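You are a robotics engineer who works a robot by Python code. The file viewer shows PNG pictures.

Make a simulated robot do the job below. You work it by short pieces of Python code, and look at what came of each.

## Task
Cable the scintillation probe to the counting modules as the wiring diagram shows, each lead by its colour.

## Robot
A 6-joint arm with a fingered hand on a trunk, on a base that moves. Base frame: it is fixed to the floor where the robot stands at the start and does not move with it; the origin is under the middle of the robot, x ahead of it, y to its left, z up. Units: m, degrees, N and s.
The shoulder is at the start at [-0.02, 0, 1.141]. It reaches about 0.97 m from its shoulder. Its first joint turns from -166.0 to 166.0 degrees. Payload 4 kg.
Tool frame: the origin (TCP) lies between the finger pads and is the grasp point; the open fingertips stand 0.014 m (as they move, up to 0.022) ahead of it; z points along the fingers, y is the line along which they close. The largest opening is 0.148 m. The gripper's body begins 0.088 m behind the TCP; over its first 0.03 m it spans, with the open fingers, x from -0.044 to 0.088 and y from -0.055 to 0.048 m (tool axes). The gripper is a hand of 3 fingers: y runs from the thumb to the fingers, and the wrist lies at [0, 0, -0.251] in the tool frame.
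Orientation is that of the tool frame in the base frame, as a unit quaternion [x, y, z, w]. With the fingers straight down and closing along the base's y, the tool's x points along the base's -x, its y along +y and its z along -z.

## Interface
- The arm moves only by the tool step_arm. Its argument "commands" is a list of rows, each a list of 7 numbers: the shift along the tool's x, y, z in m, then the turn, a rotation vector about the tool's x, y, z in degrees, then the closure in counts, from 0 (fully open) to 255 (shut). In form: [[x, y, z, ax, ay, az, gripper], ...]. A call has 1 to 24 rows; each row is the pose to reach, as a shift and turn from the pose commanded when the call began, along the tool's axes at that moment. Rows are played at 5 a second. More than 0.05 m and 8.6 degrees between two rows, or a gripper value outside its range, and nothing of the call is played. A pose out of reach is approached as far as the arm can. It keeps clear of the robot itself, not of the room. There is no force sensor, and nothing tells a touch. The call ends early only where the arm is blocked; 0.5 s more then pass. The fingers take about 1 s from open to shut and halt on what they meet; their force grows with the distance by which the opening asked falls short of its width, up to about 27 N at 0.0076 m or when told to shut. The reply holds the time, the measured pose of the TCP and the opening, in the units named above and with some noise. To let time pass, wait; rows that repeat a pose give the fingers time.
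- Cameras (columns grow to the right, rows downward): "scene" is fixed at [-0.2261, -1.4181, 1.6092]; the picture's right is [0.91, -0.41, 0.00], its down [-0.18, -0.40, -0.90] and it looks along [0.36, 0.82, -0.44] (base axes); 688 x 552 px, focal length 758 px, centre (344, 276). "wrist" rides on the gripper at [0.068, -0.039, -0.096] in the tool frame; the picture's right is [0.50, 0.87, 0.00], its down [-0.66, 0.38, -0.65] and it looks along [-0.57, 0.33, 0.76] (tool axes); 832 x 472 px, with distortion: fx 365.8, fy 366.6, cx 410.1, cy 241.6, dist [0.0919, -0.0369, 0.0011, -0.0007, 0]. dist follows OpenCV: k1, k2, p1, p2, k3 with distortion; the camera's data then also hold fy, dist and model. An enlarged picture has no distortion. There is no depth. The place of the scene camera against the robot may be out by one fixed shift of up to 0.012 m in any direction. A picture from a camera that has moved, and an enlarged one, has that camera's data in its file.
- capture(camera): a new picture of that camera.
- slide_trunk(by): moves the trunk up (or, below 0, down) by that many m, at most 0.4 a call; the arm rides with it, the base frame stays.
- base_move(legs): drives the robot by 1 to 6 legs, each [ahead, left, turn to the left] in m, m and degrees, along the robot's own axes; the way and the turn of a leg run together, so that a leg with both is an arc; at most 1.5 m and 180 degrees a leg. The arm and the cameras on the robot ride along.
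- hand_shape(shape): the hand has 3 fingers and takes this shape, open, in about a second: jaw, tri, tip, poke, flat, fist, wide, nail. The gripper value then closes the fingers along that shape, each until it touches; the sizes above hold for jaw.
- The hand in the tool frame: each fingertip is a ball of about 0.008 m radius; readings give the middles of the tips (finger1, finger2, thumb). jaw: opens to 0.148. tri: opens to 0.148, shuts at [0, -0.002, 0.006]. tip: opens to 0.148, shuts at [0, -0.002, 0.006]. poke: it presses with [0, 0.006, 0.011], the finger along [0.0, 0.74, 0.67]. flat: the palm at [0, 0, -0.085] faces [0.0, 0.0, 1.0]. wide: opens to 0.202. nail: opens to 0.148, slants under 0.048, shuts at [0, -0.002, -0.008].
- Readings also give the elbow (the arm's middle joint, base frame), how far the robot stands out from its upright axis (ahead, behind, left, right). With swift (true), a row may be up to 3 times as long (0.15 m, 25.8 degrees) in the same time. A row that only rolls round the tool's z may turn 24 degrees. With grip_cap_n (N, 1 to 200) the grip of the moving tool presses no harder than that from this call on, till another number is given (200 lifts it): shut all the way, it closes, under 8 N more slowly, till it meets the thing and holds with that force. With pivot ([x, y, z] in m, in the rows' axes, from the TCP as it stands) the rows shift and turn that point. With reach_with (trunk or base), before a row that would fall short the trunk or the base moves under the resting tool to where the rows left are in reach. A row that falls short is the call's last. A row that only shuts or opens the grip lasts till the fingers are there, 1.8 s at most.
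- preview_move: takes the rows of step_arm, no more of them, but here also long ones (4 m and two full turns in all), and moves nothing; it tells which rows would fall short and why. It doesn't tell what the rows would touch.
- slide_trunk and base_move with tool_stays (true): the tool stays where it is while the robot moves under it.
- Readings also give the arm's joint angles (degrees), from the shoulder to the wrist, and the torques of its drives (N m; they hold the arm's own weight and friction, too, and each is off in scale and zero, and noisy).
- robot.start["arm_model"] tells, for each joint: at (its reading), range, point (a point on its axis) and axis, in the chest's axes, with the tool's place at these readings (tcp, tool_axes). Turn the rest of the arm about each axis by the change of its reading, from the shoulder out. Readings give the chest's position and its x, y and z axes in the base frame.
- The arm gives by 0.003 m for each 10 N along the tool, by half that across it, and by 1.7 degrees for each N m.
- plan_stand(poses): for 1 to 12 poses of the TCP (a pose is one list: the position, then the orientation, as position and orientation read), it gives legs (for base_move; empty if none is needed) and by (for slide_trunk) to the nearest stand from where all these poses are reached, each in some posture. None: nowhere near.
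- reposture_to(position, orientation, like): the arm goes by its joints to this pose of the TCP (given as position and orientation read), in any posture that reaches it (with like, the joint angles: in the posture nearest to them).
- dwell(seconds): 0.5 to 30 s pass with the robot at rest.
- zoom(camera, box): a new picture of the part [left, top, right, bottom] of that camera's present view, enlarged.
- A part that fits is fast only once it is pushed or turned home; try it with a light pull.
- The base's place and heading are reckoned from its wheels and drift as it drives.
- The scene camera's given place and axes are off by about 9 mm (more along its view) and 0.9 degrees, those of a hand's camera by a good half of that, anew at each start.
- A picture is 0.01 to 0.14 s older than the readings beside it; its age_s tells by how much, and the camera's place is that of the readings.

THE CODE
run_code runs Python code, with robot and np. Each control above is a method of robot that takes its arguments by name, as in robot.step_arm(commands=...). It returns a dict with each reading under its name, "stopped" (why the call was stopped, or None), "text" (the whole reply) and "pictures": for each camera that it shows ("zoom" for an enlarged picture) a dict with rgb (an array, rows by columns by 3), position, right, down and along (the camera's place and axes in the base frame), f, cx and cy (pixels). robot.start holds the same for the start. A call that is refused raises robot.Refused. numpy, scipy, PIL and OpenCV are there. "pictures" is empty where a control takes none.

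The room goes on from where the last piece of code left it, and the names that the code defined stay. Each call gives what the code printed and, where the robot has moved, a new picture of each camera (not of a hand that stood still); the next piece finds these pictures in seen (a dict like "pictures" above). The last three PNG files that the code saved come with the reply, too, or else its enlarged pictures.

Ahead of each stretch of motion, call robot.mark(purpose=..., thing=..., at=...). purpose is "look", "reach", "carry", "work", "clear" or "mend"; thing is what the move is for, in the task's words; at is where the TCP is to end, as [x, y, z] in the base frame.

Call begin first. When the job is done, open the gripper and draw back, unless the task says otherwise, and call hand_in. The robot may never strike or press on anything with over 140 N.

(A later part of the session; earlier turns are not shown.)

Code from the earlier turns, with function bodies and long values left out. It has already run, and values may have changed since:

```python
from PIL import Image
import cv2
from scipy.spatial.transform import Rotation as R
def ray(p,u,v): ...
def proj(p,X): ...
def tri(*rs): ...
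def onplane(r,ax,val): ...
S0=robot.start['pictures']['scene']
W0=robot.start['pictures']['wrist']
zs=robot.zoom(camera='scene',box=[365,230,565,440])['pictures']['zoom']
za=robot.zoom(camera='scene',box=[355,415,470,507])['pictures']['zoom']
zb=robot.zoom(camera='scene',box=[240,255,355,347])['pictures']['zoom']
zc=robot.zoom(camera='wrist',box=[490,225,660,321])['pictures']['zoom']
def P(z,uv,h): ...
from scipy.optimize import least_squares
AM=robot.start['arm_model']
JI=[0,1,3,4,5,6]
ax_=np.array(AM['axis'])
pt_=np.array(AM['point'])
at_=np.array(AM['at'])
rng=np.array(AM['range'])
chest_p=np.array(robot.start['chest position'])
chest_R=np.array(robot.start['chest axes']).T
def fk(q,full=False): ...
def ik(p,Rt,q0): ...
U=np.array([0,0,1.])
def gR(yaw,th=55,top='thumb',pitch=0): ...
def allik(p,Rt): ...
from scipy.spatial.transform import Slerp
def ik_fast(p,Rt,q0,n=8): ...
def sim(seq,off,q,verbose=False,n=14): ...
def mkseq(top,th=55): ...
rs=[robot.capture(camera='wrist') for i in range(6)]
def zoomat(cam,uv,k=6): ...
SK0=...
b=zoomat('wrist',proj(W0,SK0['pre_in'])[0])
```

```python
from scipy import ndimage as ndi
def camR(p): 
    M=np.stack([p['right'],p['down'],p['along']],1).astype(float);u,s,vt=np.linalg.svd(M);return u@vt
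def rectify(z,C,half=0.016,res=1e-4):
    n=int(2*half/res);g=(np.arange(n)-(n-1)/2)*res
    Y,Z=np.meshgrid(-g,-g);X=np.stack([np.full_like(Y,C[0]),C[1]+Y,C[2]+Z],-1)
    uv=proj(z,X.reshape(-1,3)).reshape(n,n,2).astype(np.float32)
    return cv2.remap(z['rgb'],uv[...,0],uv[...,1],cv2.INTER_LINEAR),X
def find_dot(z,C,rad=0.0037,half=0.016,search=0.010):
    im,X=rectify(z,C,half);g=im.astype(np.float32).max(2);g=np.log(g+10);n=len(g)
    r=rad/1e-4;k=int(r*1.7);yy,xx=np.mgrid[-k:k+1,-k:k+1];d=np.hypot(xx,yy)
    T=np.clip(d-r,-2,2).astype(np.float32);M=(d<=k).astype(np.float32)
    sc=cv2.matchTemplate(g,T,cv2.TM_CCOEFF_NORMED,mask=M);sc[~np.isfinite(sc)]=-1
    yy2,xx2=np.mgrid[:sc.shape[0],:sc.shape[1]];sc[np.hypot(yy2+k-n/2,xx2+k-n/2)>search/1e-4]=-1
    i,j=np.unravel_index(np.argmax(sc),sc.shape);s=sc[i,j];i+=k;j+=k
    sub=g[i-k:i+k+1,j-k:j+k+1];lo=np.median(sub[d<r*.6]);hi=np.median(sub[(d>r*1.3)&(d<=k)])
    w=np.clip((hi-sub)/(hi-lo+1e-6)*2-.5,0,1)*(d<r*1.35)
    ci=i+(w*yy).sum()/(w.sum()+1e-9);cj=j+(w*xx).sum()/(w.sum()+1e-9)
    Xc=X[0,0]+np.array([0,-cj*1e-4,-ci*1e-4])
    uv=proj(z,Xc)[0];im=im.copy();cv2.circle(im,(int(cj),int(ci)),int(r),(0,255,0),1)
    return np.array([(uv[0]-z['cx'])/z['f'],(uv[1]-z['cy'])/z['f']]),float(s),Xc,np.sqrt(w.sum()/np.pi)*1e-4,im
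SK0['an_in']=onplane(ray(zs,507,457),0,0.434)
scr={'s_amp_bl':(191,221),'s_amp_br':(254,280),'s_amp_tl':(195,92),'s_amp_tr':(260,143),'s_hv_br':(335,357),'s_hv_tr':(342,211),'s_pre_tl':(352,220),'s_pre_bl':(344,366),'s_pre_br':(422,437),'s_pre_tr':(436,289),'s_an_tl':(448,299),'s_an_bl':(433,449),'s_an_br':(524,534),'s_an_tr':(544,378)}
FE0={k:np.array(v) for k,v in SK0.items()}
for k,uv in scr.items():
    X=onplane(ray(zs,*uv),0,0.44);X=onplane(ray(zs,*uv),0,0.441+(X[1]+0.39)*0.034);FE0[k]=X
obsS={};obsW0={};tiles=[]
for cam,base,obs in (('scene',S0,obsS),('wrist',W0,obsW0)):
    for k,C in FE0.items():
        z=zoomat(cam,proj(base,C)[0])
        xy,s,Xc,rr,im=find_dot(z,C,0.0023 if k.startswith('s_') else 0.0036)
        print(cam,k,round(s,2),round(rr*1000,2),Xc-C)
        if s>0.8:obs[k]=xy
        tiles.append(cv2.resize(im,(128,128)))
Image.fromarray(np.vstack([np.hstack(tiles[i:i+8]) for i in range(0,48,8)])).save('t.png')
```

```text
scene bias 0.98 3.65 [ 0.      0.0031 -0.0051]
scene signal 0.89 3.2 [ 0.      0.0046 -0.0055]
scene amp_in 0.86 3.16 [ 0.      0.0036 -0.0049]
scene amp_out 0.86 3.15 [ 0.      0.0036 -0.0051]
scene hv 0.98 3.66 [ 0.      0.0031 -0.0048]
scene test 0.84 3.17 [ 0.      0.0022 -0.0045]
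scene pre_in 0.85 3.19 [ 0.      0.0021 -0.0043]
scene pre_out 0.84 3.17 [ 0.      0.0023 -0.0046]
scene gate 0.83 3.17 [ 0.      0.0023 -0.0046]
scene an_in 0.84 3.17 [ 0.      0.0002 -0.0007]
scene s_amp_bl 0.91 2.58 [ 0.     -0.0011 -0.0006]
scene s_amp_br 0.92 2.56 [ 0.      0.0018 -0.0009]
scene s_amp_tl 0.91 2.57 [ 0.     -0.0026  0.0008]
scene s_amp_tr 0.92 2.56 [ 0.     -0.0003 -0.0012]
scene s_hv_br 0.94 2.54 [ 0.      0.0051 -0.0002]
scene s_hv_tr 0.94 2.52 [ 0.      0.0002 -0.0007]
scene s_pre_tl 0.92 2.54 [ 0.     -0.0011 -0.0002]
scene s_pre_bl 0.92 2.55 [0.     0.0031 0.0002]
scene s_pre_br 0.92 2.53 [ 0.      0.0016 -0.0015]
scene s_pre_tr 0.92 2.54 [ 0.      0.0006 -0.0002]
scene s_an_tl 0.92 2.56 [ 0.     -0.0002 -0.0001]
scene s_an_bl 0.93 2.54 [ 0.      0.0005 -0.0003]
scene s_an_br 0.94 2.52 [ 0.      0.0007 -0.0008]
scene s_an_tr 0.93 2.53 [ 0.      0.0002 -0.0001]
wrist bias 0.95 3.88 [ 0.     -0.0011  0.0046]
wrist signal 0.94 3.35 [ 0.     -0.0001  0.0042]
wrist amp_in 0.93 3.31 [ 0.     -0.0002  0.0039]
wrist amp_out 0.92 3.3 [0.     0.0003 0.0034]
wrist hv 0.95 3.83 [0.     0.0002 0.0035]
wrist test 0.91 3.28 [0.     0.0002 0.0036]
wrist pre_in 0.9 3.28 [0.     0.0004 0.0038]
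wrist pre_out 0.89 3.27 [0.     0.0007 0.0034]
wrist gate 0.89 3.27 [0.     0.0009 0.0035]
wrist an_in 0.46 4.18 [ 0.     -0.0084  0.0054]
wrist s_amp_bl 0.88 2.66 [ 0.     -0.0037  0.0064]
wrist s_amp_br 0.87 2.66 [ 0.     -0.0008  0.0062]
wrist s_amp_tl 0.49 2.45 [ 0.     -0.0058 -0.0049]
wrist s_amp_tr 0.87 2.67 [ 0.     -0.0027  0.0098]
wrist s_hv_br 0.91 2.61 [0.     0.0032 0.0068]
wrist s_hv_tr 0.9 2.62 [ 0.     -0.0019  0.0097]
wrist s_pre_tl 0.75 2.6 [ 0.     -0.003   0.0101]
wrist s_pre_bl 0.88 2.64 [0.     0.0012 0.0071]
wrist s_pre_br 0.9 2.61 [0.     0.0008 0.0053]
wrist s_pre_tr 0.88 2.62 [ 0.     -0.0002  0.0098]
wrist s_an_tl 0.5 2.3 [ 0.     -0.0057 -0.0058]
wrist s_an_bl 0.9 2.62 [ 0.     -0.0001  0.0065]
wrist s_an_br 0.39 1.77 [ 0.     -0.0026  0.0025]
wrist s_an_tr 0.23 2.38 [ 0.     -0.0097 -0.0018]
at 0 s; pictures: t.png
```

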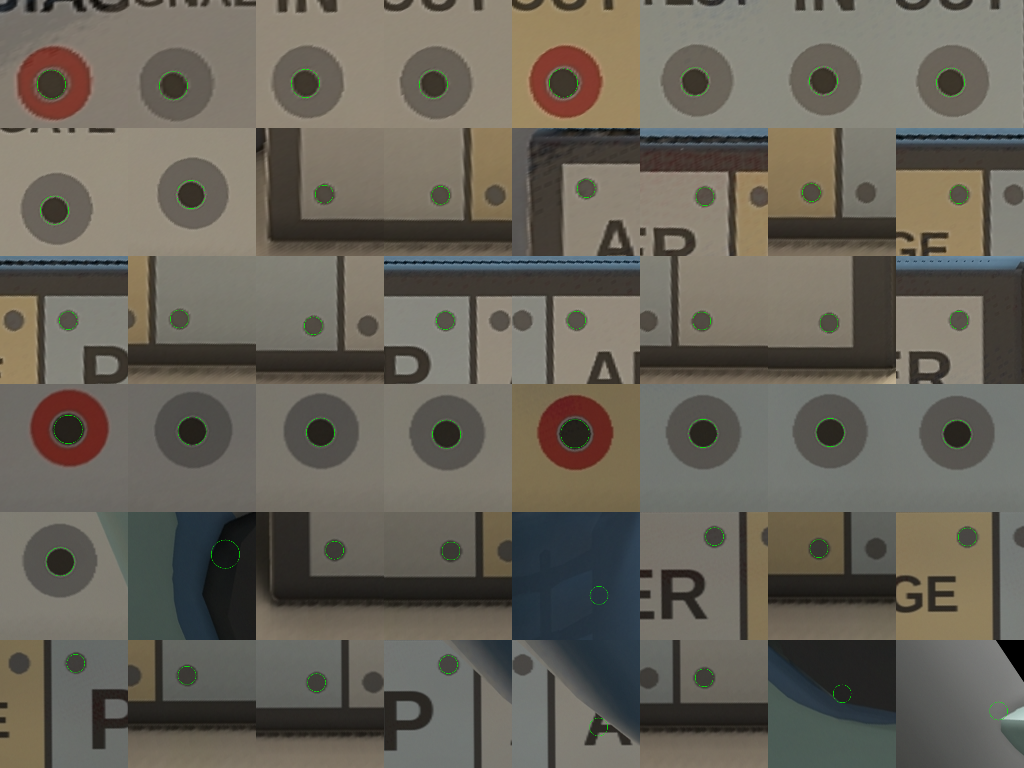

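```python
views=[dict(p=W0['position'].copy(),R=camR(W0),obs=obsW0,ep=0)]
names=list(FE0)
REF=[0]
def unpack(x,nv,eps):
    d={};d['sp']=x[0:3];d['sr']=x[3:6];d['wp']=x[6:9];d['wr']=x[9:12]
    x0,psi,zs_,zb_,zt_,xp,zp,pr=x[12:20];ys=x[20:20+len(names)];F={}
    for k,y in zip(names,ys):
        if k in('bias','signal'):F[k]=np.array([xp+pr*(y+.1),y,zp])
        elif k.startswith('s_'):F[k]=np.array([x0+0.0005+psi*(y+.45),y,zb_ if k[-2]=='b' else zt_])
        else:F[k]=np.array([x0+psi*(y+.45),y,zs_])
    i=20+len(names);d['F']=F;d['v']=x[i:i+6*nv].reshape(nv,6);i+=6*nv
    d['e']={e:x[i+3*j:i+3*j+3] for j,e in enumerate(eps)};d['psi']=psi
    return d
def wcam(d,p,Rm,ep=None,v=None):
    p2=p+Rm@d['wp'];R2=Rm@R.from_rotvec(d['wr']).as_matrix()
    if v is not None:p2=p2+v[:3];R2=R.from_rotvec(v[3:]).as_matrix()@R2
    if ep in d['e']:
        e=d['e'][ep];Q=R.from_rotvec([0,0,e[2]]).as_matrix();p2=Q@p2+np.r_[e[:2],0];R2=Q@R2
    return p2,R2
RS0=camR(S0)
def scam(d): return S0['position']+d['sp'],R.from_rotvec(d['sr']).as_matrix()@RS0
extra_res=[]
def BA(vp=0.0004,vr=0.001):
    global CAL
    eps=sorted({v['ep'] for v in views}-{REF[0]});nv=len(views)
    x=np.r_[np.zeros(12),[.44,0,.9,.855,.965,.455,.9,0],[FE0[k][1] for k in names],np.zeros(6*nv+3*len(eps))]
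    def res(x,rep=False):
        d=unpack(x,nv,eps);F=d['F'];r=[]
        def add(p,Rm,obs,s):
            if not obs:return np.zeros(1)
            X=(np.array([F[k] for k in obs])-p)@Rm;e=(X[:,:2]/X[:,2:]-np.array(list(obs.values())))*X[:,2:]
            r.append(e.ravel()/s);return e
        e=add(*scam(d),obsS,0.00015)
        if rep:print('scene rms mm',np.sqrt((e**2).mean())*1e3)
        for v,dv in zip(views,d['v']):
            e=add(*wcam(d,v['p'],v['R'],v['ep'],dv),v['obs'],0.00015)
            if rep:print(' view',len(v['obs']),'rms',round(np.sqrt((e**2).mean())*1e3,2),'dp',np.round(dv[:3]*1e3,1),'dr',np.round(np.degrees(dv[3:]),2))
            r.append(np.r_[dv[:3]/vp,dv[3:]/vr])
        r+=[d['sp']/0.008,d['sr']/0.010,d['wp']/0.004,d['wr']/0.006,[x[13]/0.03,(x[19]-x[13])/0.02]]
        for e in d['e'].values():r.append(e/np.array([.01,.01,.015]))
        for f in extra_res:r.append(f(d))
        return np.concatenate(r)
    s=least_squares(res,x,loss='soft_l1',f_scale=2.5,x_scale='jac');res(s.x,True);CAL=unpack(s.x,nv,eps)
    sd=np.sqrt(np.diag(np.linalg.inv(s.jac.T@s.jac)))
    print('scene',CAL['sp']*1e3,np.degrees(CAL['sr']),'wrist',CAL['wp']*1e3,np.degrees(CAL['wr']),'ep',CAL['e'],'psi',np.degrees(CAL['psi']))
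    print('sd wrist',sd[6:9]*1e3,np.degrees(sd[9:12]),'sd x,z',sd[[12,14]]*1e3)
    print({k:np.round(v,4).tolist() for k,v in CAL['F'].items() if not k.startswith('s_')},x[15:17],s.x[15:17])
def fix(p,ep=None):
    q=dict(p)
    if np.linalg.norm(p['position']-S0['position'])<0.05:pp,Rm=scam(CAL)
    else:pp,Rm=wcam(CAL,np.array(p['position']),camR(p),ep)
    q.update(position=pp,right=Rm[:,0],down=Rm[:,1],along=Rm[:,2]);return q
BA()
for k,a,b in [('green far',(253.5,296),(628,239)),('red far',(312,295.5),(540,275)),('blue far',(335.5,296.5),(509,287)),('green near',(374,446),(202,17))]:
    print(k,*tri(ray(fix(S0),*a),ray(fix(W0),*b)))
zbn=zoomat('scene',(487,452));print({k:v for k,v in zbn.items() if k!='rgb'});Image.fromarray(zbn['rgb']).save('t.png')
```

```text
scene rms mm 0.028242638097668724
 view 18 rms 0.02 dp [ 0. -0. -0.] dr [0.01 0.   0.  ]
scene [-4.902   3.8347  8.1632] [ 0.3091 -0.0226  0.2409] wrist [-1.4249 -0.8154  1.8249] [-0.1745  0.3163  0.1297] ep {} psi 0.09270700011172206
sd wrist [3.9078 3.7178 3.9366] [0.2313 0.229  0.2091] sd x,z [5.7875 5.373 ]
{'bias': [0.4354, -0.0958, 0.9199], 'signal': [0.4357, -0.1489, 0.9199], 'amp_in': [0.4231, -0.2578, 0.9198], 'amp_out': [0.423, -0.307, 0.9198], 'hv': [0.4229, -0.3908, 0.9198], 'test': [0.4227, -0.4637, 0.9198], 'pre_in': [0.4227, -0.4992, 0.9198], 'pre_out': [0.4226, -0.5347, 0.9198], 'gate': [0.4226, -0.583, 0.9198], 'an_in': [0.4225, -0.6323, 0.9198]} [0.855 0.965] [0.8794 0.9895]
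green far [ 0.1684 -0.0191  0.8731] [0.0, 0.0]
red far [ 0.2797 -0.077   0.8783] [0.0001, 0.0001]
blue far [ 0.3251 -0.0981  0.8766] [0.0001, 0.0001]
green near [ 0.1847 -0.5771  0.8746] [0.0002, 0.0002]
{'position': array([-0.2261, -1.4181,  1.6092]), 'right': array([ 0.9141, -0.4055,  0.    ]), 'down': array([-0.1787, -0.4029, -0.8976]), 'along': array([ 0.3639,  0.8205, -0.4408]), 'f': 4536.6, 'cx': -508.5, 'cy': -776.9, 'age_s': 0.118}
at 0 s; pictures: t.png
```

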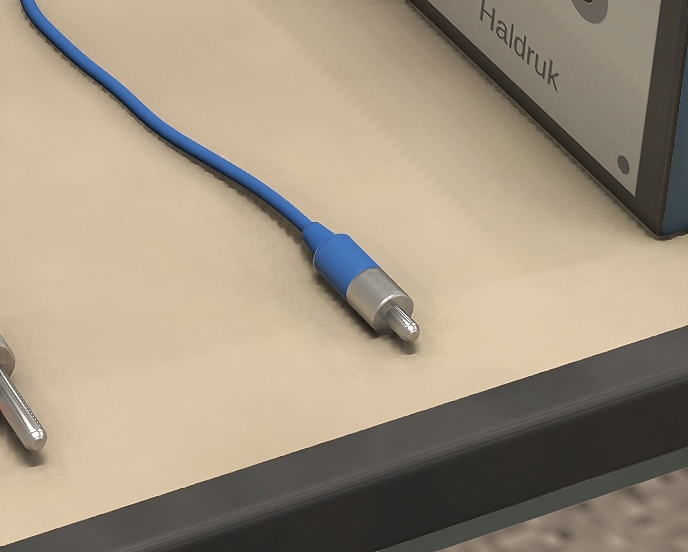

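```python
DIM={'b':dict(R=.0068,rp=.0026,Lp=.010,Lc=.0125,Lb=.028,r1=.0042,r2=.0026,Ls=.010),'r':dict(R=.008,rp=.003,Lp=.028,Lc=.0125,Lb=.028,r1=.0045,r2=.0028,Ls=.010)}
def avec(yaw,pit):
    y,p=np.radians([yaw,pit]);return np.array([np.cos(y)*np.cos(p),np.sin(y)*np.cos(p),np.sin(p)])
def plug_edges(C,a,D,o,sel=None):
    """edge points (3D) and tangents; C = middle of the collar's front face"""
    v=o-C;w=v-a*(v@a);dist=np.linalg.norm(w);w/=dist;n=np.cross(a,w);front=v@a>0
    Pn=[];T=[]
    def sil(s0,s1,r0,r1,m):
        for sg in(1,-1):
            for t in np.linspace(.1,.9,m):
                s=s0+(s1-s0)*t;r=r0+(r1-r0)*t;k=(r1-r0)/(s1-s0)
                c=np.clip((r+k*(v@a-s))/dist,-.95,.95);e=w*c+sg*n*np.sqrt(1-c*c)
                Pn.append(C+a*s+e*r);T.append(a+k*e)
    def arc(s,r,a0,a1,m):
        for t in np.radians(np.linspace(a0,a1,m)):
            Pn.append(C+a*s+r*(w*np.cos(t)+n*np.sin(t)));T.append(-w*np.sin(t)+n*np.cos(t))
    Rr=D['R'];fr=front if sel is None else sel[0]
    ct=abs(v@a)/dist
    hid=(Rr-0.0025)*ct if sel is None else sel[1]
    sil(-D['Lc'],0,Rr,Rr,7);sil(-D['Lb'],-D['Lc'],Rr,Rr,9)
    arc(-D['Lc'],Rr,-70,70,13)
    if fr:
        sil(0.001,D['Lp']-.0015,D['rp'],D['rp'],6);arc(-D['Lb'],Rr-.0002,-75,75,10)
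        arc(0,Rr-.0002,100,140,4);arc(0,Rr-.0002,-100,-140,4)
        sil(-D['Lb']-D['Ls'],-D['Lb']-min(hid,.007),D['r2'],D['r1']+(D['r2']-D['r1'])*min(hid,.007)/D['Ls'],4)
        arc(D['Lp'],D['rp']*.6,150,210,3)
    else:
        arc(0,Rr-.0002,-75,75,10);arc(-D['Lb'],Rr-.0002,100,135,4);arc(-D['Lb'],Rr-.0002,-100,-135,4)
        sil(-D['Lb']-D['Ls'],-D['Lb'],D['r2'],D['r1'],5)
        if hid<D['Lp']-.003:sil(hid,D['Lp']-.0015,D['rp'],D['rp'],6)
        if hid<D['Lp']:arc(D['Lp'],D['rp']*.6,-30,30,3)
    return np.array(Pn),np.array(T),(fr,hid)
def prep(z):
    if '_lab' not in z:
        im=z['rgb'].astype(np.float32)+12;L=np.log(im);m=L.mean(2,keepdims=True)
        z['_lab']=cv2.GaussianBlur(np.concatenate([m*.7,(L-m)*2.5],2),(0,0),1.2)
    return z['_lab']
def fit_plug(zs_,x0,D,free=(0,1,2,3,4),fdim=(),prior=None,rngs=(.0025,.0015,.001,.0007,.0005),masks=None):
    x=np.array(x0,float);D=dict(D);free=list(free)
    for rg in rngs:
        data=[]
        for iz,z in enumerate(zs_):
            Pn,T,sel=plug_edges(x[:3],avec(*x[3:]),D,z['position']);uv=proj(z,Pn);t=proj(z,Pn+T*1e-4)-uv
            t/=np.linalg.norm(t,axis=1,keepdims=True);nn=np.stack([-t[:,1],t[:,0]],1)
            sc=z['f']/((x[:3]-z['position'])@z['along']);k=max(3,int(rg*sc));s=np.arange(-k-1,k+1.1,.5)
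            g=(uv[:,None]+nn[:,None]*s[None,:,None]).astype(np.float32)
            pr=cv2.remap(prep(z),g[...,0],g[...,1],cv2.INTER_LINEAR,borderMode=cv2.BORDER_REPLICATE)
            gr=np.linalg.norm(pr[:,4:]-pr[:,:-4],axis=2);ss=s[2:-2];j=(gr*np.exp(-.5*(ss/k)**2)).argmax(1)
            st=gr[np.arange(len(j)),j];ok=(st>.04)&(j>0)&(j<len(ss)-1)
            if masks and masks[iz] is not None:ok&=masks[iz](uv)
            data.append((z,sel,uv+nn*ss[j][:,None],nn,ok*np.minimum(1,st/.15),sc))
        def res(v):
            xx=x.copy();xx[free]=v[:len(free)];DD=dict(D);DD.update(zip(fdim,v[len(free):]));r=[]
            for z,sel,q,nn,w,sc in data:
                Pn,T,_=plug_edges(xx[:3],avec(*xx[3:]),DD,z['position'],sel)
                r.append(((proj(z,Pn)-q)*nn).sum(1)/sc*w/.00015)
            if prior:r.append(prior(xx))
            return np.concatenate(r)
        s=least_squares(res,np.r_[x[free],[D[k] for k in fdim]],loss='cauchy',f_scale=max(1,rg/.0007),x_scale='jac')
        x[free]=s.x[:len(free)];D.update(zip(fdim,s.x[len(free):]))
    return x,D,float(np.median(np.abs(s.fun))*.15)
def overlay(z,x,D,size=360,pts=()):
    Pn,T,_=plug_edges(x[:3],avec(*x[3:]),D,z['position']);uv=proj(z,Pn);c=(uv.max(0)+uv.min(0))/2;h=np.ptp(uv,axis=0).max()*.75
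    k=size/(2*h);M=np.array([[k,0,size/2-k*c[0]],[0,k,size/2-k*c[1]]]);im=cv2.warpAffine(z['rgb'],M,(size,size),flags=cv2.INTER_CUBIC)
    for u in uv*k+M[:,2]:cv2.circle(im,(int(round(u[0])),int(round(u[1]))),1,(255,0,255),-1)
    for p in pts:
        u=proj(z,p)[0]*k+M[:,2];cv2.drawMarker(im,(int(u[0]),int(u[1])),(0,255,255),0,10)
    return im
def init2(z,tip,rear,h,D):
    A=onplane(ray(z,*tip),2,h);B=onplane(ray(z,*rear),2,h);a=(A-B)/np.linalg.norm(A-B)
    return np.r_[A-a*D['Lp'],np.degrees(np.arctan2(a[1],a[0])),0]
ZT=0.8675;PL={};ims=[]
alld=('R','rp','Lp','Lc','Lb','r1','r2')
for nm,z,tip,rear,t in [('blue near',zbn,(410,331),(311,228),'b'),('green near',za,(169,259),(88,154),'b'),('red near',za,(481,388),(368,221),'r')]:
    z=fix(z);x=init2(z,tip,rear,ZT+DIM[t]['R'],DIM[t]);x,D,e=fit_plug([z],x,DIM[t],(0,1,3),alld)
    print(nm,x,{k:round(v*1e3,2) for k,v in D.items()},e);ims.append(overlay(z,x,D));PL[nm]=x
for nm,tip,rear,t in [('blue far',(178,335),(64,291),'b'),('green far',(750,107),(634,48),'b'),('red far',(361,305),(214,223),'r')]:
    z=fix(zc);x=init2(z,tip,rear,ZT+DIM[t]['R'],DIM[t]);x,D,e=fit_plug([z,fix(zb)],x,DIM[t],(0,1,2,3,4),alld)
    print(nm,x,{k:round(v*1e3,2) for k,v in D.items()},e);ims.append(overlay(z,x,D));PL[nm]=x
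Image.fromarray(np.vstack([np.hstack(ims[:3]),np.hstack(ims[3:])])).save('t.png')
```

```text
blue near [  0.338   -0.6767   0.8743 -89.2862   0.    ] {'R': np.float64(5.99), 'rp': np.float64(2.47), 'Lp': np.float64(6.42), 'Lc': np.float64(20.22), 'Lb': np.float64(32.44), 'r1': np.float64(3.91), 'r2': np.float64(1.18), 'Ls': 10.0} 0.028753229136163246
green near [  0.1852  -0.6001   0.8743 -88.3964   0.    ] {'R': np.float64(6.01), 'rp': np.float64(2.47), 'Lp': np.float64(6.04), 'Lc': np.float64(12.23), 'Lb': np.float64(27.09), 'r1': np.float64(4.45), 'r2': np.float64(2.7), 'Ls': 10.0} 0.027122032319636016
red near [  0.2343  -0.6547   0.8755 -94.6885   0.    ] {'R': np.float64(7.28), 'rp': np.float64(3.03), 'Lp': np.float64(25.62), 'Lc': np.float64(12.23), 'Lb': np.float64(27.39), 'r1': np.float64(4.51), 'r2': np.float64(2.71), 'Ls': 10.0} 0.009581536982626869
Traceback (most recent call last):
  File "code13", line 79, in <module>
    z=fix(zc);x=init2(z,tip,rear,ZT+DIM[t]['R'],DIM[t]);x,D,e=fit_plug([z,fix(zb)],x,DIM[t],(0,1,2,3,4),alld)
                                                              ~~~~~~~~^^^^^^^^^^^^^^^^^^^^^^^^^^^^^^^^^^^^^^^
  File "code13", line 60, in fit_plug
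    s=least_squares(res,np.r_[x[free],[D[k] for k in fdim]],loss='cauchy',f_scale=max(1,rg/.0007),x_scale='jac')
  File "code13", line 57, in res
    r.append(((proj(z,Pn)-q)*nn).sum(1)/sc*w/.00015)
               ~~~~~~~~~~^~
ValueError: operands could not be broadcast together with shapes (73,2) (88,2)
at 0 s; pictures: none, as the robot has not moved
```

```python
def plug_edges(C,a,D,o,sel=None):
    v=o-C;w=v-a*(v@a);dist=np.linalg.norm(w);w/=dist;n=np.cross(a,w)
    Pn=[];T=[]
    def sil(s0,s1,r0,r1,m):
        for sg in(1,-1):
            for t in np.linspace(.1,.9,m):
                s=s0+(s1-s0)*t;r=r0+(r1-r0)*t;k=(r1-r0)/(s1-s0)
                c=np.clip((r+k*(v@a-s))/dist,-.95,.95);e=w*c+sg*n*np.sqrt(1-c*c)
                Pn.append(C+a*s+e*r);T.append(a+k*e)
    def arc(s,r,a0,a1,m):
        for t in np.radians(np.linspace(a0,a1,m)):
            Pn.append(C+a*s+r*(w*np.cos(t)+n*np.sin(t)));T.append(-w*np.sin(t)+n*np.cos(t))
    Rr=D['R']
    if sel is None:
        ct=abs(v@a)/dist;hid=np.sqrt(Rr**2-D['rp']**2)*ct
        sel=(v@a>0,hid,hid<D['Lp']-.003,(Rr-D['rp']*.6)*ct<D['Lp']-.001)
    fr,hid,f1,f2=sel
    sil(-D['Lc'],0,Rr,Rr,7);sil(-D['Lb'],-D['Lc'],Rr,Rr,9)
    arc(-D['Lc'],Rr,-70,70,13)
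    if fr:
        sil(0.001,D['Lp']-.0015,D['rp'],D['rp'],6);arc(-D['Lb'],Rr-.0002,-75,75,10)
        arc(0,Rr-.0002,100,130,4);arc(0,Rr-.0002,-100,-130,4)
        h=min(hid*.7,.007)
        sil(-D['Lb']-D['Ls'],-D['Lb']-h,D['r2'],D['r1']+(D['r2']-D['r1'])*h/D['Ls'],4)
        arc(D['Lp'],D['rp']*.6,150,210,3)
    else:
        arc(0,Rr-.0002,-75,75,10);arc(-D['Lb'],Rr-.0002,100,130,4);arc(-D['Lb'],Rr-.0002,-100,-130,4)
        sil(-D['Lb']-D['Ls'],-D['Lb'],D['r2'],D['r1'],5)
        if f1:sil(hid,D['Lp']-.0015,D['rp'],D['rp'],6)
        if f2:arc(D['Lp'],D['rp']*.6,-30,30,3)
    return np.array(Pn),np.array(T),sel
DIM={'b':dict(R=.006,rp=.0025,Lp=.009,Lc=.0122,Lb=.0272,r1=.0045,r2=.0027,Ls=.010),'r':dict(R=.00725,rp=.003,Lp=.026,Lc=.0122,Lb=.0272,r1=.0045,r2=.0027,Ls=.010)}
def init2(z,mid,rear,h,D):
    A=onplane(ray(z,*mid),2,h);B=onplane(ray(z,*rear),2,h);a=(A-B)/np.linalg.norm(A-B)
    return np.r_[(A-a*D['Lp']+B+a*(D['Lb']+D['Ls']))/2,np.degrees(np.arctan2(a[1],a[0])),0]
ZT=0.869;ims=[]
for nm,z,tip,rear,t in [('blue near',zbn,(410,331),(311,228),'b'),('green near',za,(169,259),(88,154),'b'),('red near',za,(481,388),(368,221),'r')]:
    z=fix(z);x=init2(z,tip,rear,ZT+DIM[t]['R'],DIM[t]);x,D,e=fit_plug([z],x,DIM[t],(0,1,3));x,D,e=fit_plug([z],x,DIM[t],(0,1,3),alld,rngs=(.001,.0005))
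    print(nm,x,{k:round(float(v)*1e3,2) for k,v in D.items()},e);ims.append(overlay(z,x,D));PL[nm]=x
for nm,tip,rear,t in [('blue far',(178,335),(64,291),'b'),('green far',(750,107),(634,48),'b'),('red far',(361,305),(214,223),'r')]:
    z=fix(zc);x=init2(z,tip,rear,ZT+DIM[t]['R'],DIM[t]);x,D,e=fit_plug([z,fix(zb)],x,DIM[t]);x,D,e=fit_plug([z,fix(zb)],x,DIM[t],(0,1,2,3,4),alld,rngs=(.001,.0005))
    print(nm,x,{k:round(float(v)*1e3,2) for k,v in D.items()},e);ims.append(overlay(z,x,D));PL[nm]=x
Image.fromarray(np.vstack([np.hstack(ims[:3]),np.hstack(ims[3:])])).save('t.png')
```

```text
blue near [  0.3375  -0.6773   0.875  -89.3072   0.    ] {'R': 6.01, 'rp': 2.48, 'Lp': 8.66, 'Lc': 12.23, 'Lb': 27.24, 'r1': 4.34, 'r2': 2.76, 'Ls': 10.0} 0.028736157544218068
green near [  0.1848  -0.6009   0.875  -88.4924   0.    ] {'R': 6.0, 'rp': 2.43, 'Lp': 8.57, 'Lc': 12.3, 'Lb': 27.23, 'r1': 4.31, 'r2': 2.75, 'Ls': 10.0} 0.027657727702171692
red near [  0.2337  -0.6556   0.8762 -95.1084   0.    ] {'R': 7.26, 'rp': 2.82, 'Lp': 25.81, 'Lc': 12.29, 'Lb': 27.28, 'r1': 4.69, 'r2': 2.69, 'Ls': 10.0} 0.03747712905903907
blue far [ 0.3284 -0.0728  0.8722 92.2626  1.4843] {'R': 5.95, 'rp': 2.64, 'Lp': 8.16, 'Lc': 12.05, 'Lb': 26.79, 'r1': 5.36, 'r2': 2.4, 'Ls': 10.0} 0.019652241304103545
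green far [ 0.1675  0.0024  0.8734 93.3365  3.7816] {'R': 5.87, 'rp': 4.18, 'Lp': 6.43, 'Lc': 11.74, 'Lb': 26.37, 'r1': 5.39, 'r2': 2.1, 'Ls': 10.0} 0.08604762804471482
red far [ 0.2847 -0.0527  0.8735 86.1433  1.6398] {'R': 7.26, 'rp': 3.08, 'Lp': 27.4, 'Lc': 12.13, 'Lb': 26.86, 'r1': 4.19, 'r2': 2.95, 'Ls': 10.0} 0.05652419624521862
at 0 s; pictures: t.png
```

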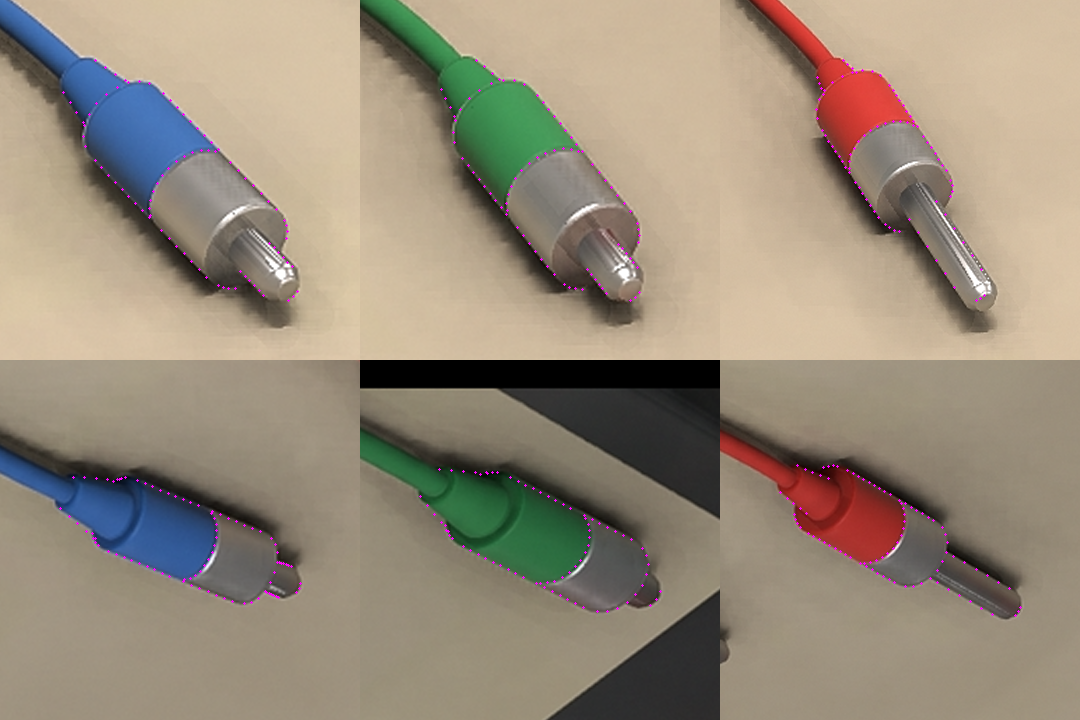

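```python
DIM={'b':dict(R=.006,rp=.0025,Lp=.0088,Lc=.0121,Lb=.027,r1=.0044,r2=.0027,Ls=.010),'r':dict(R=.00725,rp=.003,Lp=.0265,Lc=.0121,Lb=.027,r1=.0045,r2=.0027,Ls=.010)}
def mkseq(top,th=55):
    g=lambda y:gR(y,th,top)
    return [('blue far',(.328,-.09,.88),g(92)),('amp_out',(.37,-.307,.93),g(0)),('blue near',(.3375,-.65,.88),g(-80)),('an',(.37,-.632,.93),g(0)),
     ('red near',(.235,-.63,.88),g(-95)),('hv',(.35,-.39,.93),g(0)),('red far',(.285,-.07,.88),g(86)),('bias',(.36,-.096,.93),g(0)),('green far',(.168,-.015,.88),g(93)),('signal',(.38,-.149,.93),g(0)),
     ('green near',(.185,-.575,.88),g(-88)),('pre_in',(.37,-.5,.93),g(0))]
for off in [(-.18,-.1,0),(-.2,-.2,0),(-.2,-.3,0)]:
    q,e=ik(np.array([.328,-.15,.98])-off,gR(92,55,'f1'),[10,50,0,90,-110,-60,80])
    print(off,q,e);sim(mkseq('f1'),off,q,True)
```

```text
(-0.18, -0.1, 0) [  25.5752   46.332     0.       82.2872 -130.6038  -83.78     98.2641] 3.5393461587694163e-09
blue far    [  20   55   85 -125  -73   92] min|j6| 73 margin [139  63  62  34  32  74] 0.0001
amp_out     [ 29  36 121 -40 -42  76] min|j6| 42 margin [132  65  26  43  45  81] 0.0
blue near   [ 34  60  74  86 -33   8] min|j6| 30 margin [130  58  27  78  73  97] 0.0
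an          [ 55  61  65 -97 -47 126] min|j6| 20 margin [109  57  60  67  68  46] 0.0
red near    [ 35  54  88  88 -42  20] min|j6| 26 margin [110  61  49  76  73  52] 0.0001
hv          [ 40  39 114 -55 -43  84] min|j6| 36 margin [124  67  28  87  72  88] 0.0
red far     [  20   49  101 -118  -66   84] min|j6| 46 margin [124  69  32  46  49  87] 0.0
bias        [ -1  32 133   1 -46  60] min|j6| 46 margin [143  71  14  52  52  89] 0.0
green far   [  17   42  123 -115  -60   69] min|j6| 49 margin [144  76  10  49  55 103] 0.0
signal      [  7  33 128  -9 -43  63] min|j6| 43 margin [142  76  14  55  55 103] 0.0
green near  [ 35  47 110  66 -42  42] min|j6| 42 margin [129  71  14  98  66 110] 0.0
pre_in      [ 47  48  95 -75 -42 102] min|j6| 37 margin [117  70  31  89  73  70] 0.0
(-0.2, -0.2, 0) [  15.6685   43.9025    0.       86.7029 -124.8157  -76.5314  101.4073] 3.021915242459602e-09
blue far    [  10   54   87 -118  -68   95] min|j6| 68 margin [149  64  59  40  39  71] 0.0001
amp_out     [ 15  35 124 -21 -42  68] min|j6| 42 margin [145  67  23  51  51  79] 0.0
blue near   [ 25  56  83  87 -40  16] min|j6| 36 margin [139  62  23  77  74 106] 0.0
an          [ 48  51  85 -81 -41 110] min|j6| 27 margin [116  64  48  83  74  62] 0.0
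red near    [ 25  51  97  92 -48  27] min|j6| 32 margin [117  67  38  72  67  69] 0.0
hv          [ 27  36 122 -36 -43  75] min|j6| 42 margin [137  70  22  81  70  97] 0.0
red far     [   8   48  103 -108  -61   86] min|j6| 45 margin [137  70  24  56  54  86] 0.0
bias        [-15  34 126  20 -43  52] min|j6| 43 margin [149  72  18  62  57  87] 0.0
green far   [   3   42  122 -102  -57   71] min|j6| 45 margin [151  76  13  62  58 101] 0.0
signal      [ -7  34 125  10 -41  56] min|j6| 41 margin [157  77  15  68  59 102] 0.0
green near  [ 23  44 116  76 -48  44] min|j6| 43 margin [141  74  15  88  64 116] 0.0
pre_in      [ 38  42 107 -57 -40  90] min|j6| 39 margin [126  75  24  97  68  82] 0.0
(-0.2, -0.3, 0) [   5.688    41.537     0.       91.4242 -118.7523  -68.9701  103.4176] 2.669104523232882e-09
blue far    [  -1   53   89 -111  -61   96] min|j6| 61 margin [159  65  56  46  47  69] 0.0001
amp_out     [  1  34 127  -1 -42  60] min|j6| 42 margin [158  68  20  59  57  78] 0.0
blue near   [ 16  52  92  89 -46  23] min|j6| 43 margin [148  66  20  75  69 113] 0.0
an          [ 40  44 102 -63 -40  94] min|j6| 34 margin [124  68  36  84  72  78] 0.0
red near    [ 15  47 104  97 -53  33] min|j6| 37 margin [125  71  28  67  62  85] 0.0
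hv          [ 14  33 129 -17 -44  66] min|j6| 44 margin [150  73  16  75  64 106] 0.0
red far     [ -3  47 104 -99 -55  87] min|j6| 46 margin [150  71  18  65  60  85] 0.0
bias        [-28  37 119  39 -41  43] min|j6| 41 margin [136  72  22  73  63  87] 0.0
green far   [-11  43 121 -89 -53  72] min|j6| 42 margin [137  75  16  75  62 100] 0.0
signal      [-21  36 120  29 -40  47] min|j6| 40 margin [143  77  16  82  63 101] 0.0
green near  [ 10  42 121  85 -53  48] min|j6| 43 margin [144  76  17  79  62 119] 0.0
pre_in      [ 27  37 118 -38 -40  77] min|j6| 40 margin [137  77  17  86  63  95] 0.0
at 0 s; pictures: none, as the robot has not moved
```

```python
robot.mark(purpose='reach',thing='blue lead',at=[-0.105,-0.616,1.174])
r=robot.base_move(legs=[[-0.2,-0.2,0]])
print(r['text'])
def upd(r):
    global cur,chest_p,chest_R
    cur=r;chest_p=np.array(r['chest position']);chest_R=np.array(r['chest axes']).T
upd(r)
q0=np.array(r['joint angles']);print(fk(q0)[0])
tgt=np.array([.29,-.19,1.03]);q1,e=ik(tgt,gR(90,55,'f1'),[15,44,0,87,-125,-76,101]);print(q1,e)
for s in np.linspace(0,1,9):
    p,Rt=fk(q0+(q1-q0)*s);print(p,Rt[:,2])
```

```text
clock: 2.5
position: [-0.1027, -0.6157, 1.1734]
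orientation: [0.001, 1.0, -0.001, 0.0]
grip_width: 0.148
shape: jaw
fingertips: [[0.0714, 0.0406, 0.0063], [-0.071, 0.0409, 0.0058], [-0.0008, -0.0827, 0.0065]]
joint angles: [79.0, 6.9, 0.0, 101.3, 6.9, 70.6, -171.2]
joint torques: [1.84, -9.04, 0.11, -7.93, -0.24, -0.12, -0.05]
elbow: [-0.1591, -0.2839, 1.5038]
trunk travel left (down, up): [-0.289, 0.028]
robot x, y, heading: [-0.1958, -0.2007, -0.5]
stands out: [0.26, 0.266, 0.351, 0.505]
chest position: [-0.2458, -0.2004, 1.1452]
chest axes: [[0.9932, -0.0044, -0.1164], [0.0044, 1.0, -0.0009], [0.1164, 0.0004, 0.9932]]
[-0.1035 -0.6164  1.1753]
[  21.0872   35.163     0.       94.9315 -126.7329  -79.268   100.0888] 6.757224360539982e-08
[-0.1035 -0.6164  1.1753] [-0.0008 -0.002  -1.    ]
[-0.085  -0.7023  1.1634] [-0.1445 -0.3269 -0.934 ]
[-0.0098 -0.7712  1.1718] [-0.0689 -0.6205 -0.7812]
[ 0.1158 -0.7908  1.1809] [ 0.2079 -0.7556 -0.6212]
[ 0.2592 -0.7387  1.1741] [ 0.5616 -0.6426 -0.5212]
[ 0.3736 -0.6165  1.1452] [ 0.8127 -0.2877 -0.5068]
[ 0.4197 -0.4539  1.1007] [ 0.8102  0.1933 -0.5534]
[ 0.3848 -0.2974  1.0564] [ 0.5096  0.6177 -0.599 ]
[ 0.29 -0.19  1.03] [ 0.      0.8192 -0.5736]
at 2 s; pictures: scene, wrist
```

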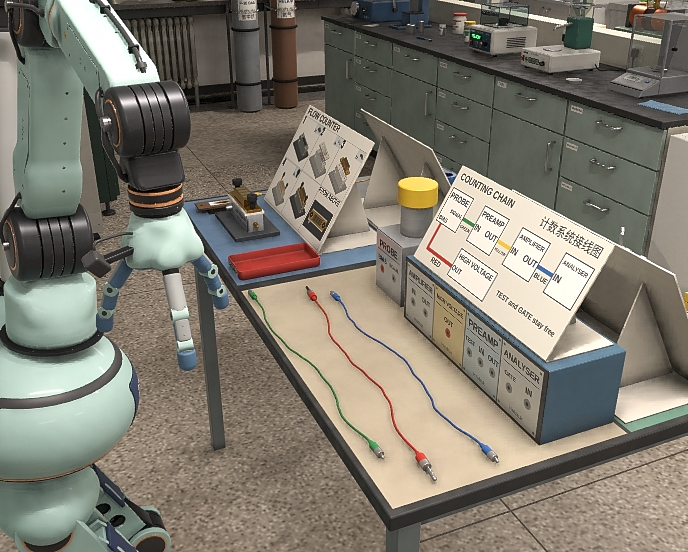

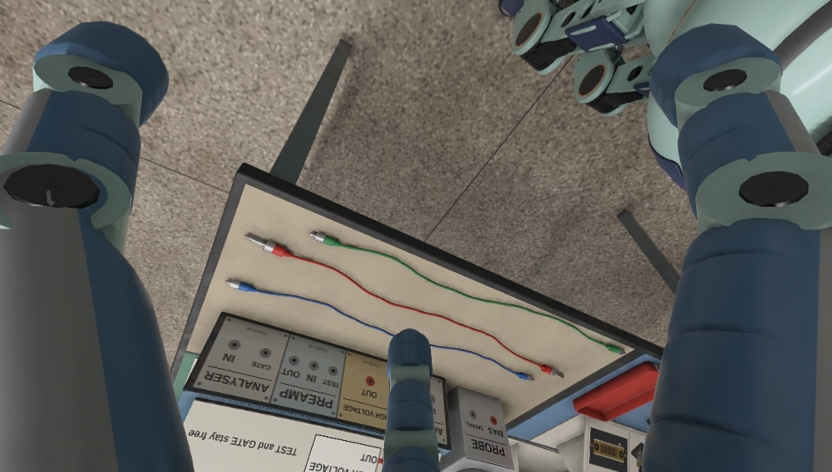

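```python
EP=1
def addview(keys=None,thr=0.8,show=False,search=0.006):
    base=robot.capture(camera='wrist')['pictures']['wrist'];fb=fix(base,EP);obs={};tiles=[]
    for k,C in CAL['F'].items():
        if keys and k not in keys:continue
        d=C-fb['position']
        if d@fb['along']<0.03 or d[0]/np.linalg.norm(d)<0.2:continue
        if (d@fb['along'])/np.linalg.norm(d)<0.55:continue
        uv=proj(fb,C)[0]
        if not(12<uv[0]<820 and 12<uv[1]<460):continue
        kk=float(np.clip(np.linalg.norm(d)/0.05,2,6))
        z=fix(zoomat('wrist',uv,kk),EP);sc=k.startswith('s_');rad=0.0024 if sc else (0.0036 if k in('hv','bias') else 0.0032)
        xy,s,Xc,rr,im=find_dot(z,C,rad,search=search)
        ok=s>thr and abs(rr-rad)<0.0004
        if ok:obs[k]=xy
        cv2.putText(im,k+(' ok' if ok else ''),(5,30),0,1,(255,255,0),2);tiles.append(cv2.resize(im,(128,128)))
    if len(obs)>=2:views.append(dict(p=base['position'].copy(),R=camR(base),obs=obs,ep=EP))
    print('view',list(obs))
    if show and tiles:
        tiles+=[tiles[0]*0]*(-len(tiles)%8);Image.fromarray(np.vstack([np.hstack(tiles[i:i+8]) for i in range(0,len(tiles),8)])).save('v.png')
addview(show=True,search=0.010);REF[0]=1;BA()
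tgt=np.array([.21,-.25,1.07]);Rt=gR(85,50,'f1');q1,e=ik(tgt,Rt,[15,44,0,87,-125,-76,101]);print(q1,e)
robot.mark(purpose='reach',thing='blue lead, far plug',at=tgt.tolist())
try:
    r=robot.reposture_to(position=tgt.tolist(),orientation=R.from_matrix(Rt).as_quat().tolist(),like=q1.tolist());upd(r);print(r['text'])
except robot.Refused as ex:print('refused',ex)
```

```text
view ['bias', 'signal', 'hv', 'test', 'pre_in', 'pre_out', 'gate', 'an_in', 's_amp_bl', 's_amp_tl', 's_hv_br', 's_hv_tr', 's_pre_tl', 's_pre_bl', 's_pre_br', 's_pre_tr', 's_an_tl', 's_an_bl', 's_an_br', 's_an_tr']
scene rms mm 0.0999134511319591
 view 18 rms 0.1 dp [-0.  -0.   0.3] dr [-0. -0.  0.]
 view 20 rms 0.1 dp [-0.  -0.  -0.3] dr [ 0.  0. -0.]
scene [  42.3484  720.1636 -311.9915] [-0.2888 -0.0453 -0.3071] wrist [ -2.1798  -1.5855 -13.0905] [-0.0435  0.1101 -0.0265] ep {0: array([-0.1854, -0.1905, -0.0092])} psi 0.07079862321876229
sd wrist [4.1315 4.058  8.342 ] [0.3247 0.3334 0.2918] sd x,z [9.0097 7.9103]
{'bias': [-0.1499, -0.6329, 1.2617], 'signal': [-0.1499, -0.6355, 1.2617], 'amp_in': [-0.1507, -0.641, 1.2619], 'amp_out': [-0.1507, -0.6434, 1.2619], 'hv': [-0.1507, -0.6475, 1.2619], 'test': [-0.1507, -0.651, 1.2619], 'pre_in': [-0.1507, -0.6528, 1.2619], 'pre_out': [-0.1508, -0.6545, 1.2619], 'gate': [-0.1508, -0.6569, 1.2619], 'an_in': [-0.1508, -0.6594, 1.2619]} [0.855 0.965] [1.2596 1.2651]
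[  31.0508   22.1596    0.      108.4389 -132.2216  -78.4251   97.8287] 2.29818840475442e-09
clock: 8.2
position: [0.2095, -0.2499, 1.0695]
orientation: [0.485, 0.765, 0.376, -0.194]
grip_width: 0.1481
shape: jaw
fingertips: [[0.0714, 0.0406, 0.0063], [-0.071, 0.0409, 0.0058], [-0.0008, -0.0827, 0.0065]]
joint angles: [30.9, 22.2, 0.0, 108.2, -132.1, -78.5, 97.8]
joint torques: [1.01, -12.13, 0.06, -6.71, 0.25, -0.83, -0.07]
elbow: [-0.03, -0.2964, 1.454]
trunk travel left (down, up): [-0.289, 0.028]
robot x, y, heading: [-0.1962, -0.2011, -0.4]
stands out: [0.49, 0.266, 0.35, 0.302]
chest position: [-0.2473, -0.2012, 1.1446]
chest axes: [[0.9933, -0.0043, -0.1158], [0.0043, 1.0, 0.0], [0.1158, -0.0005, 0.9933]]
at 8 s; pictures: scene, wrist, v.png
```

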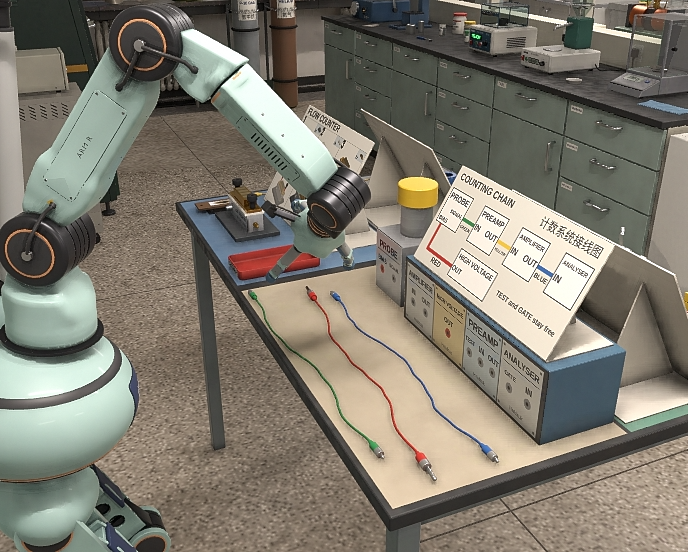

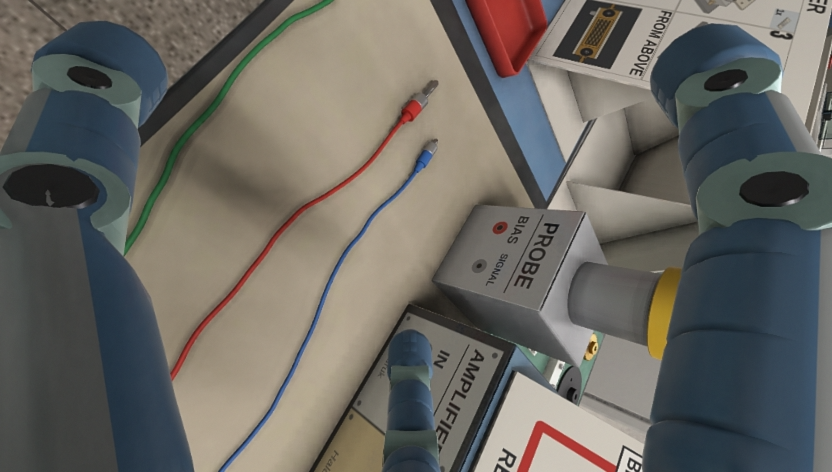

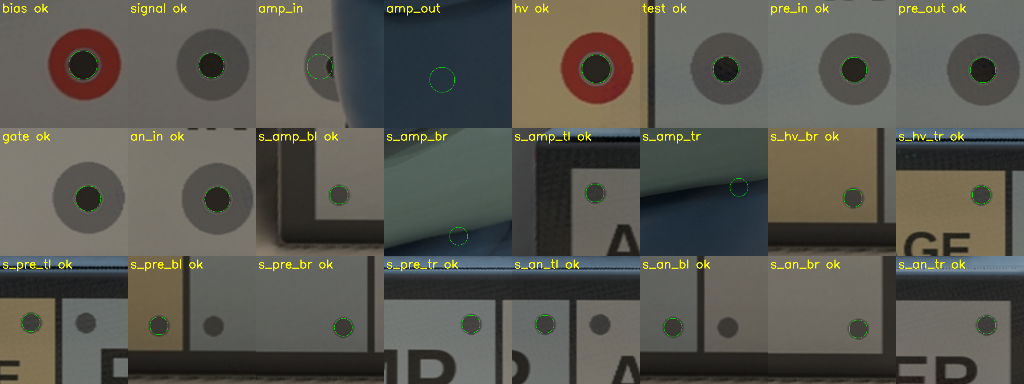

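```python
for k in('s_pre_tl','s_pre_bl','s_an_tl','s_an_bl'):views[1]['obs'].pop(k)
FI={k:v.copy() for k,v in FE0.items()}
def BA(vp=0.0005,vr=0.0012,quiet=False):
    global CAL
    eps=sorted({v['ep'] for v in views}-{REF[0]});nv=len(views)
    x=np.r_[np.zeros(12),[.425,0,.92,.88,.99,.437,.92,0],[FE0[k][1] for k in names],np.zeros(6*nv+3*len(eps))]
    def res(x,rep=False,rob=True):
        d=unpack(x,nv,eps);F=d['F'];r=[]
        def add(p,Rm,obs,s,p0):
            X=(np.array([F[k] for k in obs])-p)@Rm;dep=np.linalg.norm(np.array([FI[k] for k in obs])-p0,axis=1)[:,None]
            e=(X[:,:2]/X[:,2:]-np.array(list(obs.values())))*dep;u=e.ravel()/s
            r.append(u/(1+(u/3)**2)**.25 if rob else u);return e
        e=add(*scam(d),obsS,0.0001,S0['position'])
        if rep:print('scene rms mm',round(np.sqrt((e**2).mean())*1e3,3))
        for v,dv in zip(views,d['v']):
            e=add(*wcam(d,v['p'],v['R'],v['ep'],dv),v['obs'],0.0001,v['p'])
            if rep and not quiet:print(' view',len(v['obs']),'rms',round(np.sqrt((e**2).mean())*1e3,2),'dp',np.round(dv[:3]*1e3,1),'dr',np.round(np.degrees(dv[3:]),2))
            r.append(np.r_[dv[:3]/vp,dv[3:]/vr])
        r+=[d['sp']/0.008,d['sr']/0.010,d['wp']/0.004,d['wr']/0.006,[x[13]/0.03,(x[19]-x[13])/0.02]]
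        for e in d['e'].values():r.append(e/np.array([.01,.01,.015]))
        for f in extra_res:r.append(f(d))
        return np.concatenate(r)
    s=least_squares(res,x,x_scale='jac',kwargs=dict(rob=False));s=least_squares(res,s.x,x_scale='jac');res(s.x,True);CAL=unpack(s.x,nv,eps)
    sd=np.sqrt(np.diag(np.linalg.inv(s.jac.T@s.jac)))
    print('scene',CAL['sp']*1e3,np.degrees(CAL['sr']),'wrist',CAL['wp']*1e3,np.degrees(CAL['wr']),'ep',CAL['e'],'psi',np.degrees(CAL['psi']))
    print('sd wrist',sd[6:9]*1e3,np.degrees(sd[9:12]),'sd x,z',sd[[12,14]]*1e3)
    print({k:np.round(v,4).tolist() for k,v in CAL['F'].items() if not k.startswith('s_')},s.x[15:17])
BA();addview(show=True,search=0.009);BA()
```

```text
scene rms mm 0.029
 view 18 rms 0.03 dp [-0.  -0.   0.1] dr [ 0.03  0.01 -0.  ]
 view 16 rms 0.03 dp [ 0.   0.  -0.1] dr [-0.01 -0.    0.01]
scene [-10.5265   1.9935   8.5155] [0.2639 0.0212 0.0955] wrist [-1.7526  0.1722  2.9402] [-0.068   0.4428  0.0579] ep {0: array([-0.0024, -0.0049, -0.004 ])} psi 0.19517087882825526
sd wrist [3.8238 3.6144 3.7712] [0.1014 0.1859 0.2055] sd x,z [7.3277 5.6292]
{'bias': [0.4317, -0.1016, 0.9197], 'signal': [0.4319, -0.1547, 0.9197], 'amp_in': [0.419, -0.2634, 0.9197], 'amp_out': [0.4188, -0.3125, 0.9197], 'hv': [0.4185, -0.3961, 0.9197], 'test': [0.4183, -0.4688, 0.9197], 'pre_in': [0.4181, -0.5042, 0.9197], 'pre_out': [0.418, -0.5396, 0.9197], 'gate': [0.4179, -0.5878, 0.9197], 'an_in': [0.4177, -0.637, 0.9197]} [0.8793 0.9893]
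view ['bias', 'signal', 's_amp_br']
scene rms mm 0.037
 view 18 rms 0.05 dp [-0. -0. -0.] dr [-0.01 -0.04  0.  ]
 view 16 rms 0.04 dp [-0.2 -0.   0.4] dr [-0.08 -0.05  0.11]
 view 3 rms 1.18 dp [ 0.2 -0.1 -0.4] dr [ 0.15  0.03 -0.09]
scene [ 3.1837 28.8577  6.931 ] [0.2244 0.0662 0.4466] wrist [-7.5218 11.9946 -1.6556] [ 0.0796  0.7664 -0.0621] ep {0: array([-0.0123, -0.0116, -0.0019])} psi -0.19656822845299277
sd wrist [1.849  1.498  3.6011] [0.0936 0.1409 0.1664] sd x,z [2.3126 2.9646]
{'bias': [0.412, -0.1206, 0.9428], 'signal': [0.4127, -0.1714, 0.9428], 'amp_in': [0.4006, -0.2765, 0.9432], 'amp_out': [0.4008, -0.3238, 0.9432], 'hv': [0.4011, -0.4041, 0.9432], 'test': [0.4013, -0.4741, 0.9432], 'pre_in': [0.4014, -0.5081, 0.9432], 'pre_out': [0.4015, -0.5422, 0.9432], 'gate': [0.4017, -0.5885, 0.9432], 'an_in': [0.4019, -0.6358, 0.9432]} [0.9043 1.0102]
at 8 s; pictures: v.png
```

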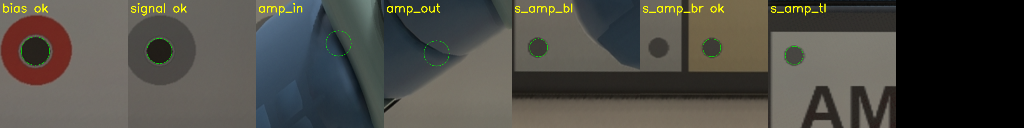

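```python
views[2]['obs'].pop('s_amp_br');BA();views.pop();addview(show=True,search=0.004);BA()
```

```text
scene rms mm 0.027
 view 18 rms 0.03 dp [ 0.  -0.   0.1] dr [ 0.03  0.   -0.  ]
 view 16 rms 0.03 dp [ 0.1  0.1 -0.2] dr [-0.01 -0.    0.01]
 view 2 rms 0.02 dp [-0.1 -0.1  0. ] dr [0. 0. 0.]
scene [-9.7832 -8.2321 15.3122] [0.27   0.0204 0.0296] wrist [-0.5102  3.6188  4.8915] [-0.0721  0.4087  0.106 ] ep {0: array([ 0.0013, -0.0015, -0.0041])} psi 0.2664601361401719
sd wrist [1.9882 1.6892 3.6163] [0.0934 0.1409 0.1605] sd x,z [2.8681 3.4855]
{'bias': [0.4458, -0.0892, 0.9142], 'signal': [0.446, -0.1432, 0.9142], 'amp_in': [0.4327, -0.2539, 0.9143], 'amp_out': [0.4324, -0.3039, 0.9143], 'hv': [0.432, -0.389, 0.9143], 'test': [0.4317, -0.463, 0.9143], 'pre_in': [0.4315, -0.499, 0.9143], 'pre_out': [0.4314, -0.5351, 0.9143], 'gate': [0.4311, -0.5841, 0.9143], 'an_in': [0.4309, -0.6341, 0.9143]} [0.8732 0.9852]
view ['bias', 'signal', 's_amp_bl', 's_amp_br', 's_amp_tl']
scene rms mm 0.027
 view 18 rms 0.03 dp [ 0.  -0.   0.1] dr [ 0.03  0.01 -0.  ]
 view 16 rms 0.03 dp [ 0.1  0.1 -0.2] dr [-0.01  0.01  0.01]
 view 5 rms 0.01 dp [-0.1 -0.1  0. ] dr [-0.01 -0.01 -0.01]
scene [ -8.5252 -10.5353  15.3928] [0.2698 0.0205 0.1265] wrist [-1.4321  2.8988  4.8744] [-0.0843  0.4655  0.0281] ep {0: array([ 0.0013, -0.0009, -0.0041])} psi 0.16968942751992233
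sd wrist [1.2231 1.1837 3.5965] [0.0764 0.0993 0.1196] sd x,z [2.3098 2.9518]
{'bias': [0.4457, -0.0885, 0.9133], 'signal': [0.446, -0.1426, 0.9133], 'amp_in': [0.4329, -0.2534, 0.9133], 'amp_out': [0.4327, -0.3035, 0.9133], 'hv': [0.4325, -0.3887, 0.9133], 'test': [0.4322, -0.4629, 0.9133], 'pre_in': [0.4321, -0.4989, 0.9133], 'pre_out': [0.432, -0.535, 0.9133], 'gate': [0.4319, -0.5841, 0.9133], 'an_in': [0.4317, -0.6342, 0.9133]} [0.8722 0.9843]
at 8 s; pictures: v.png
```

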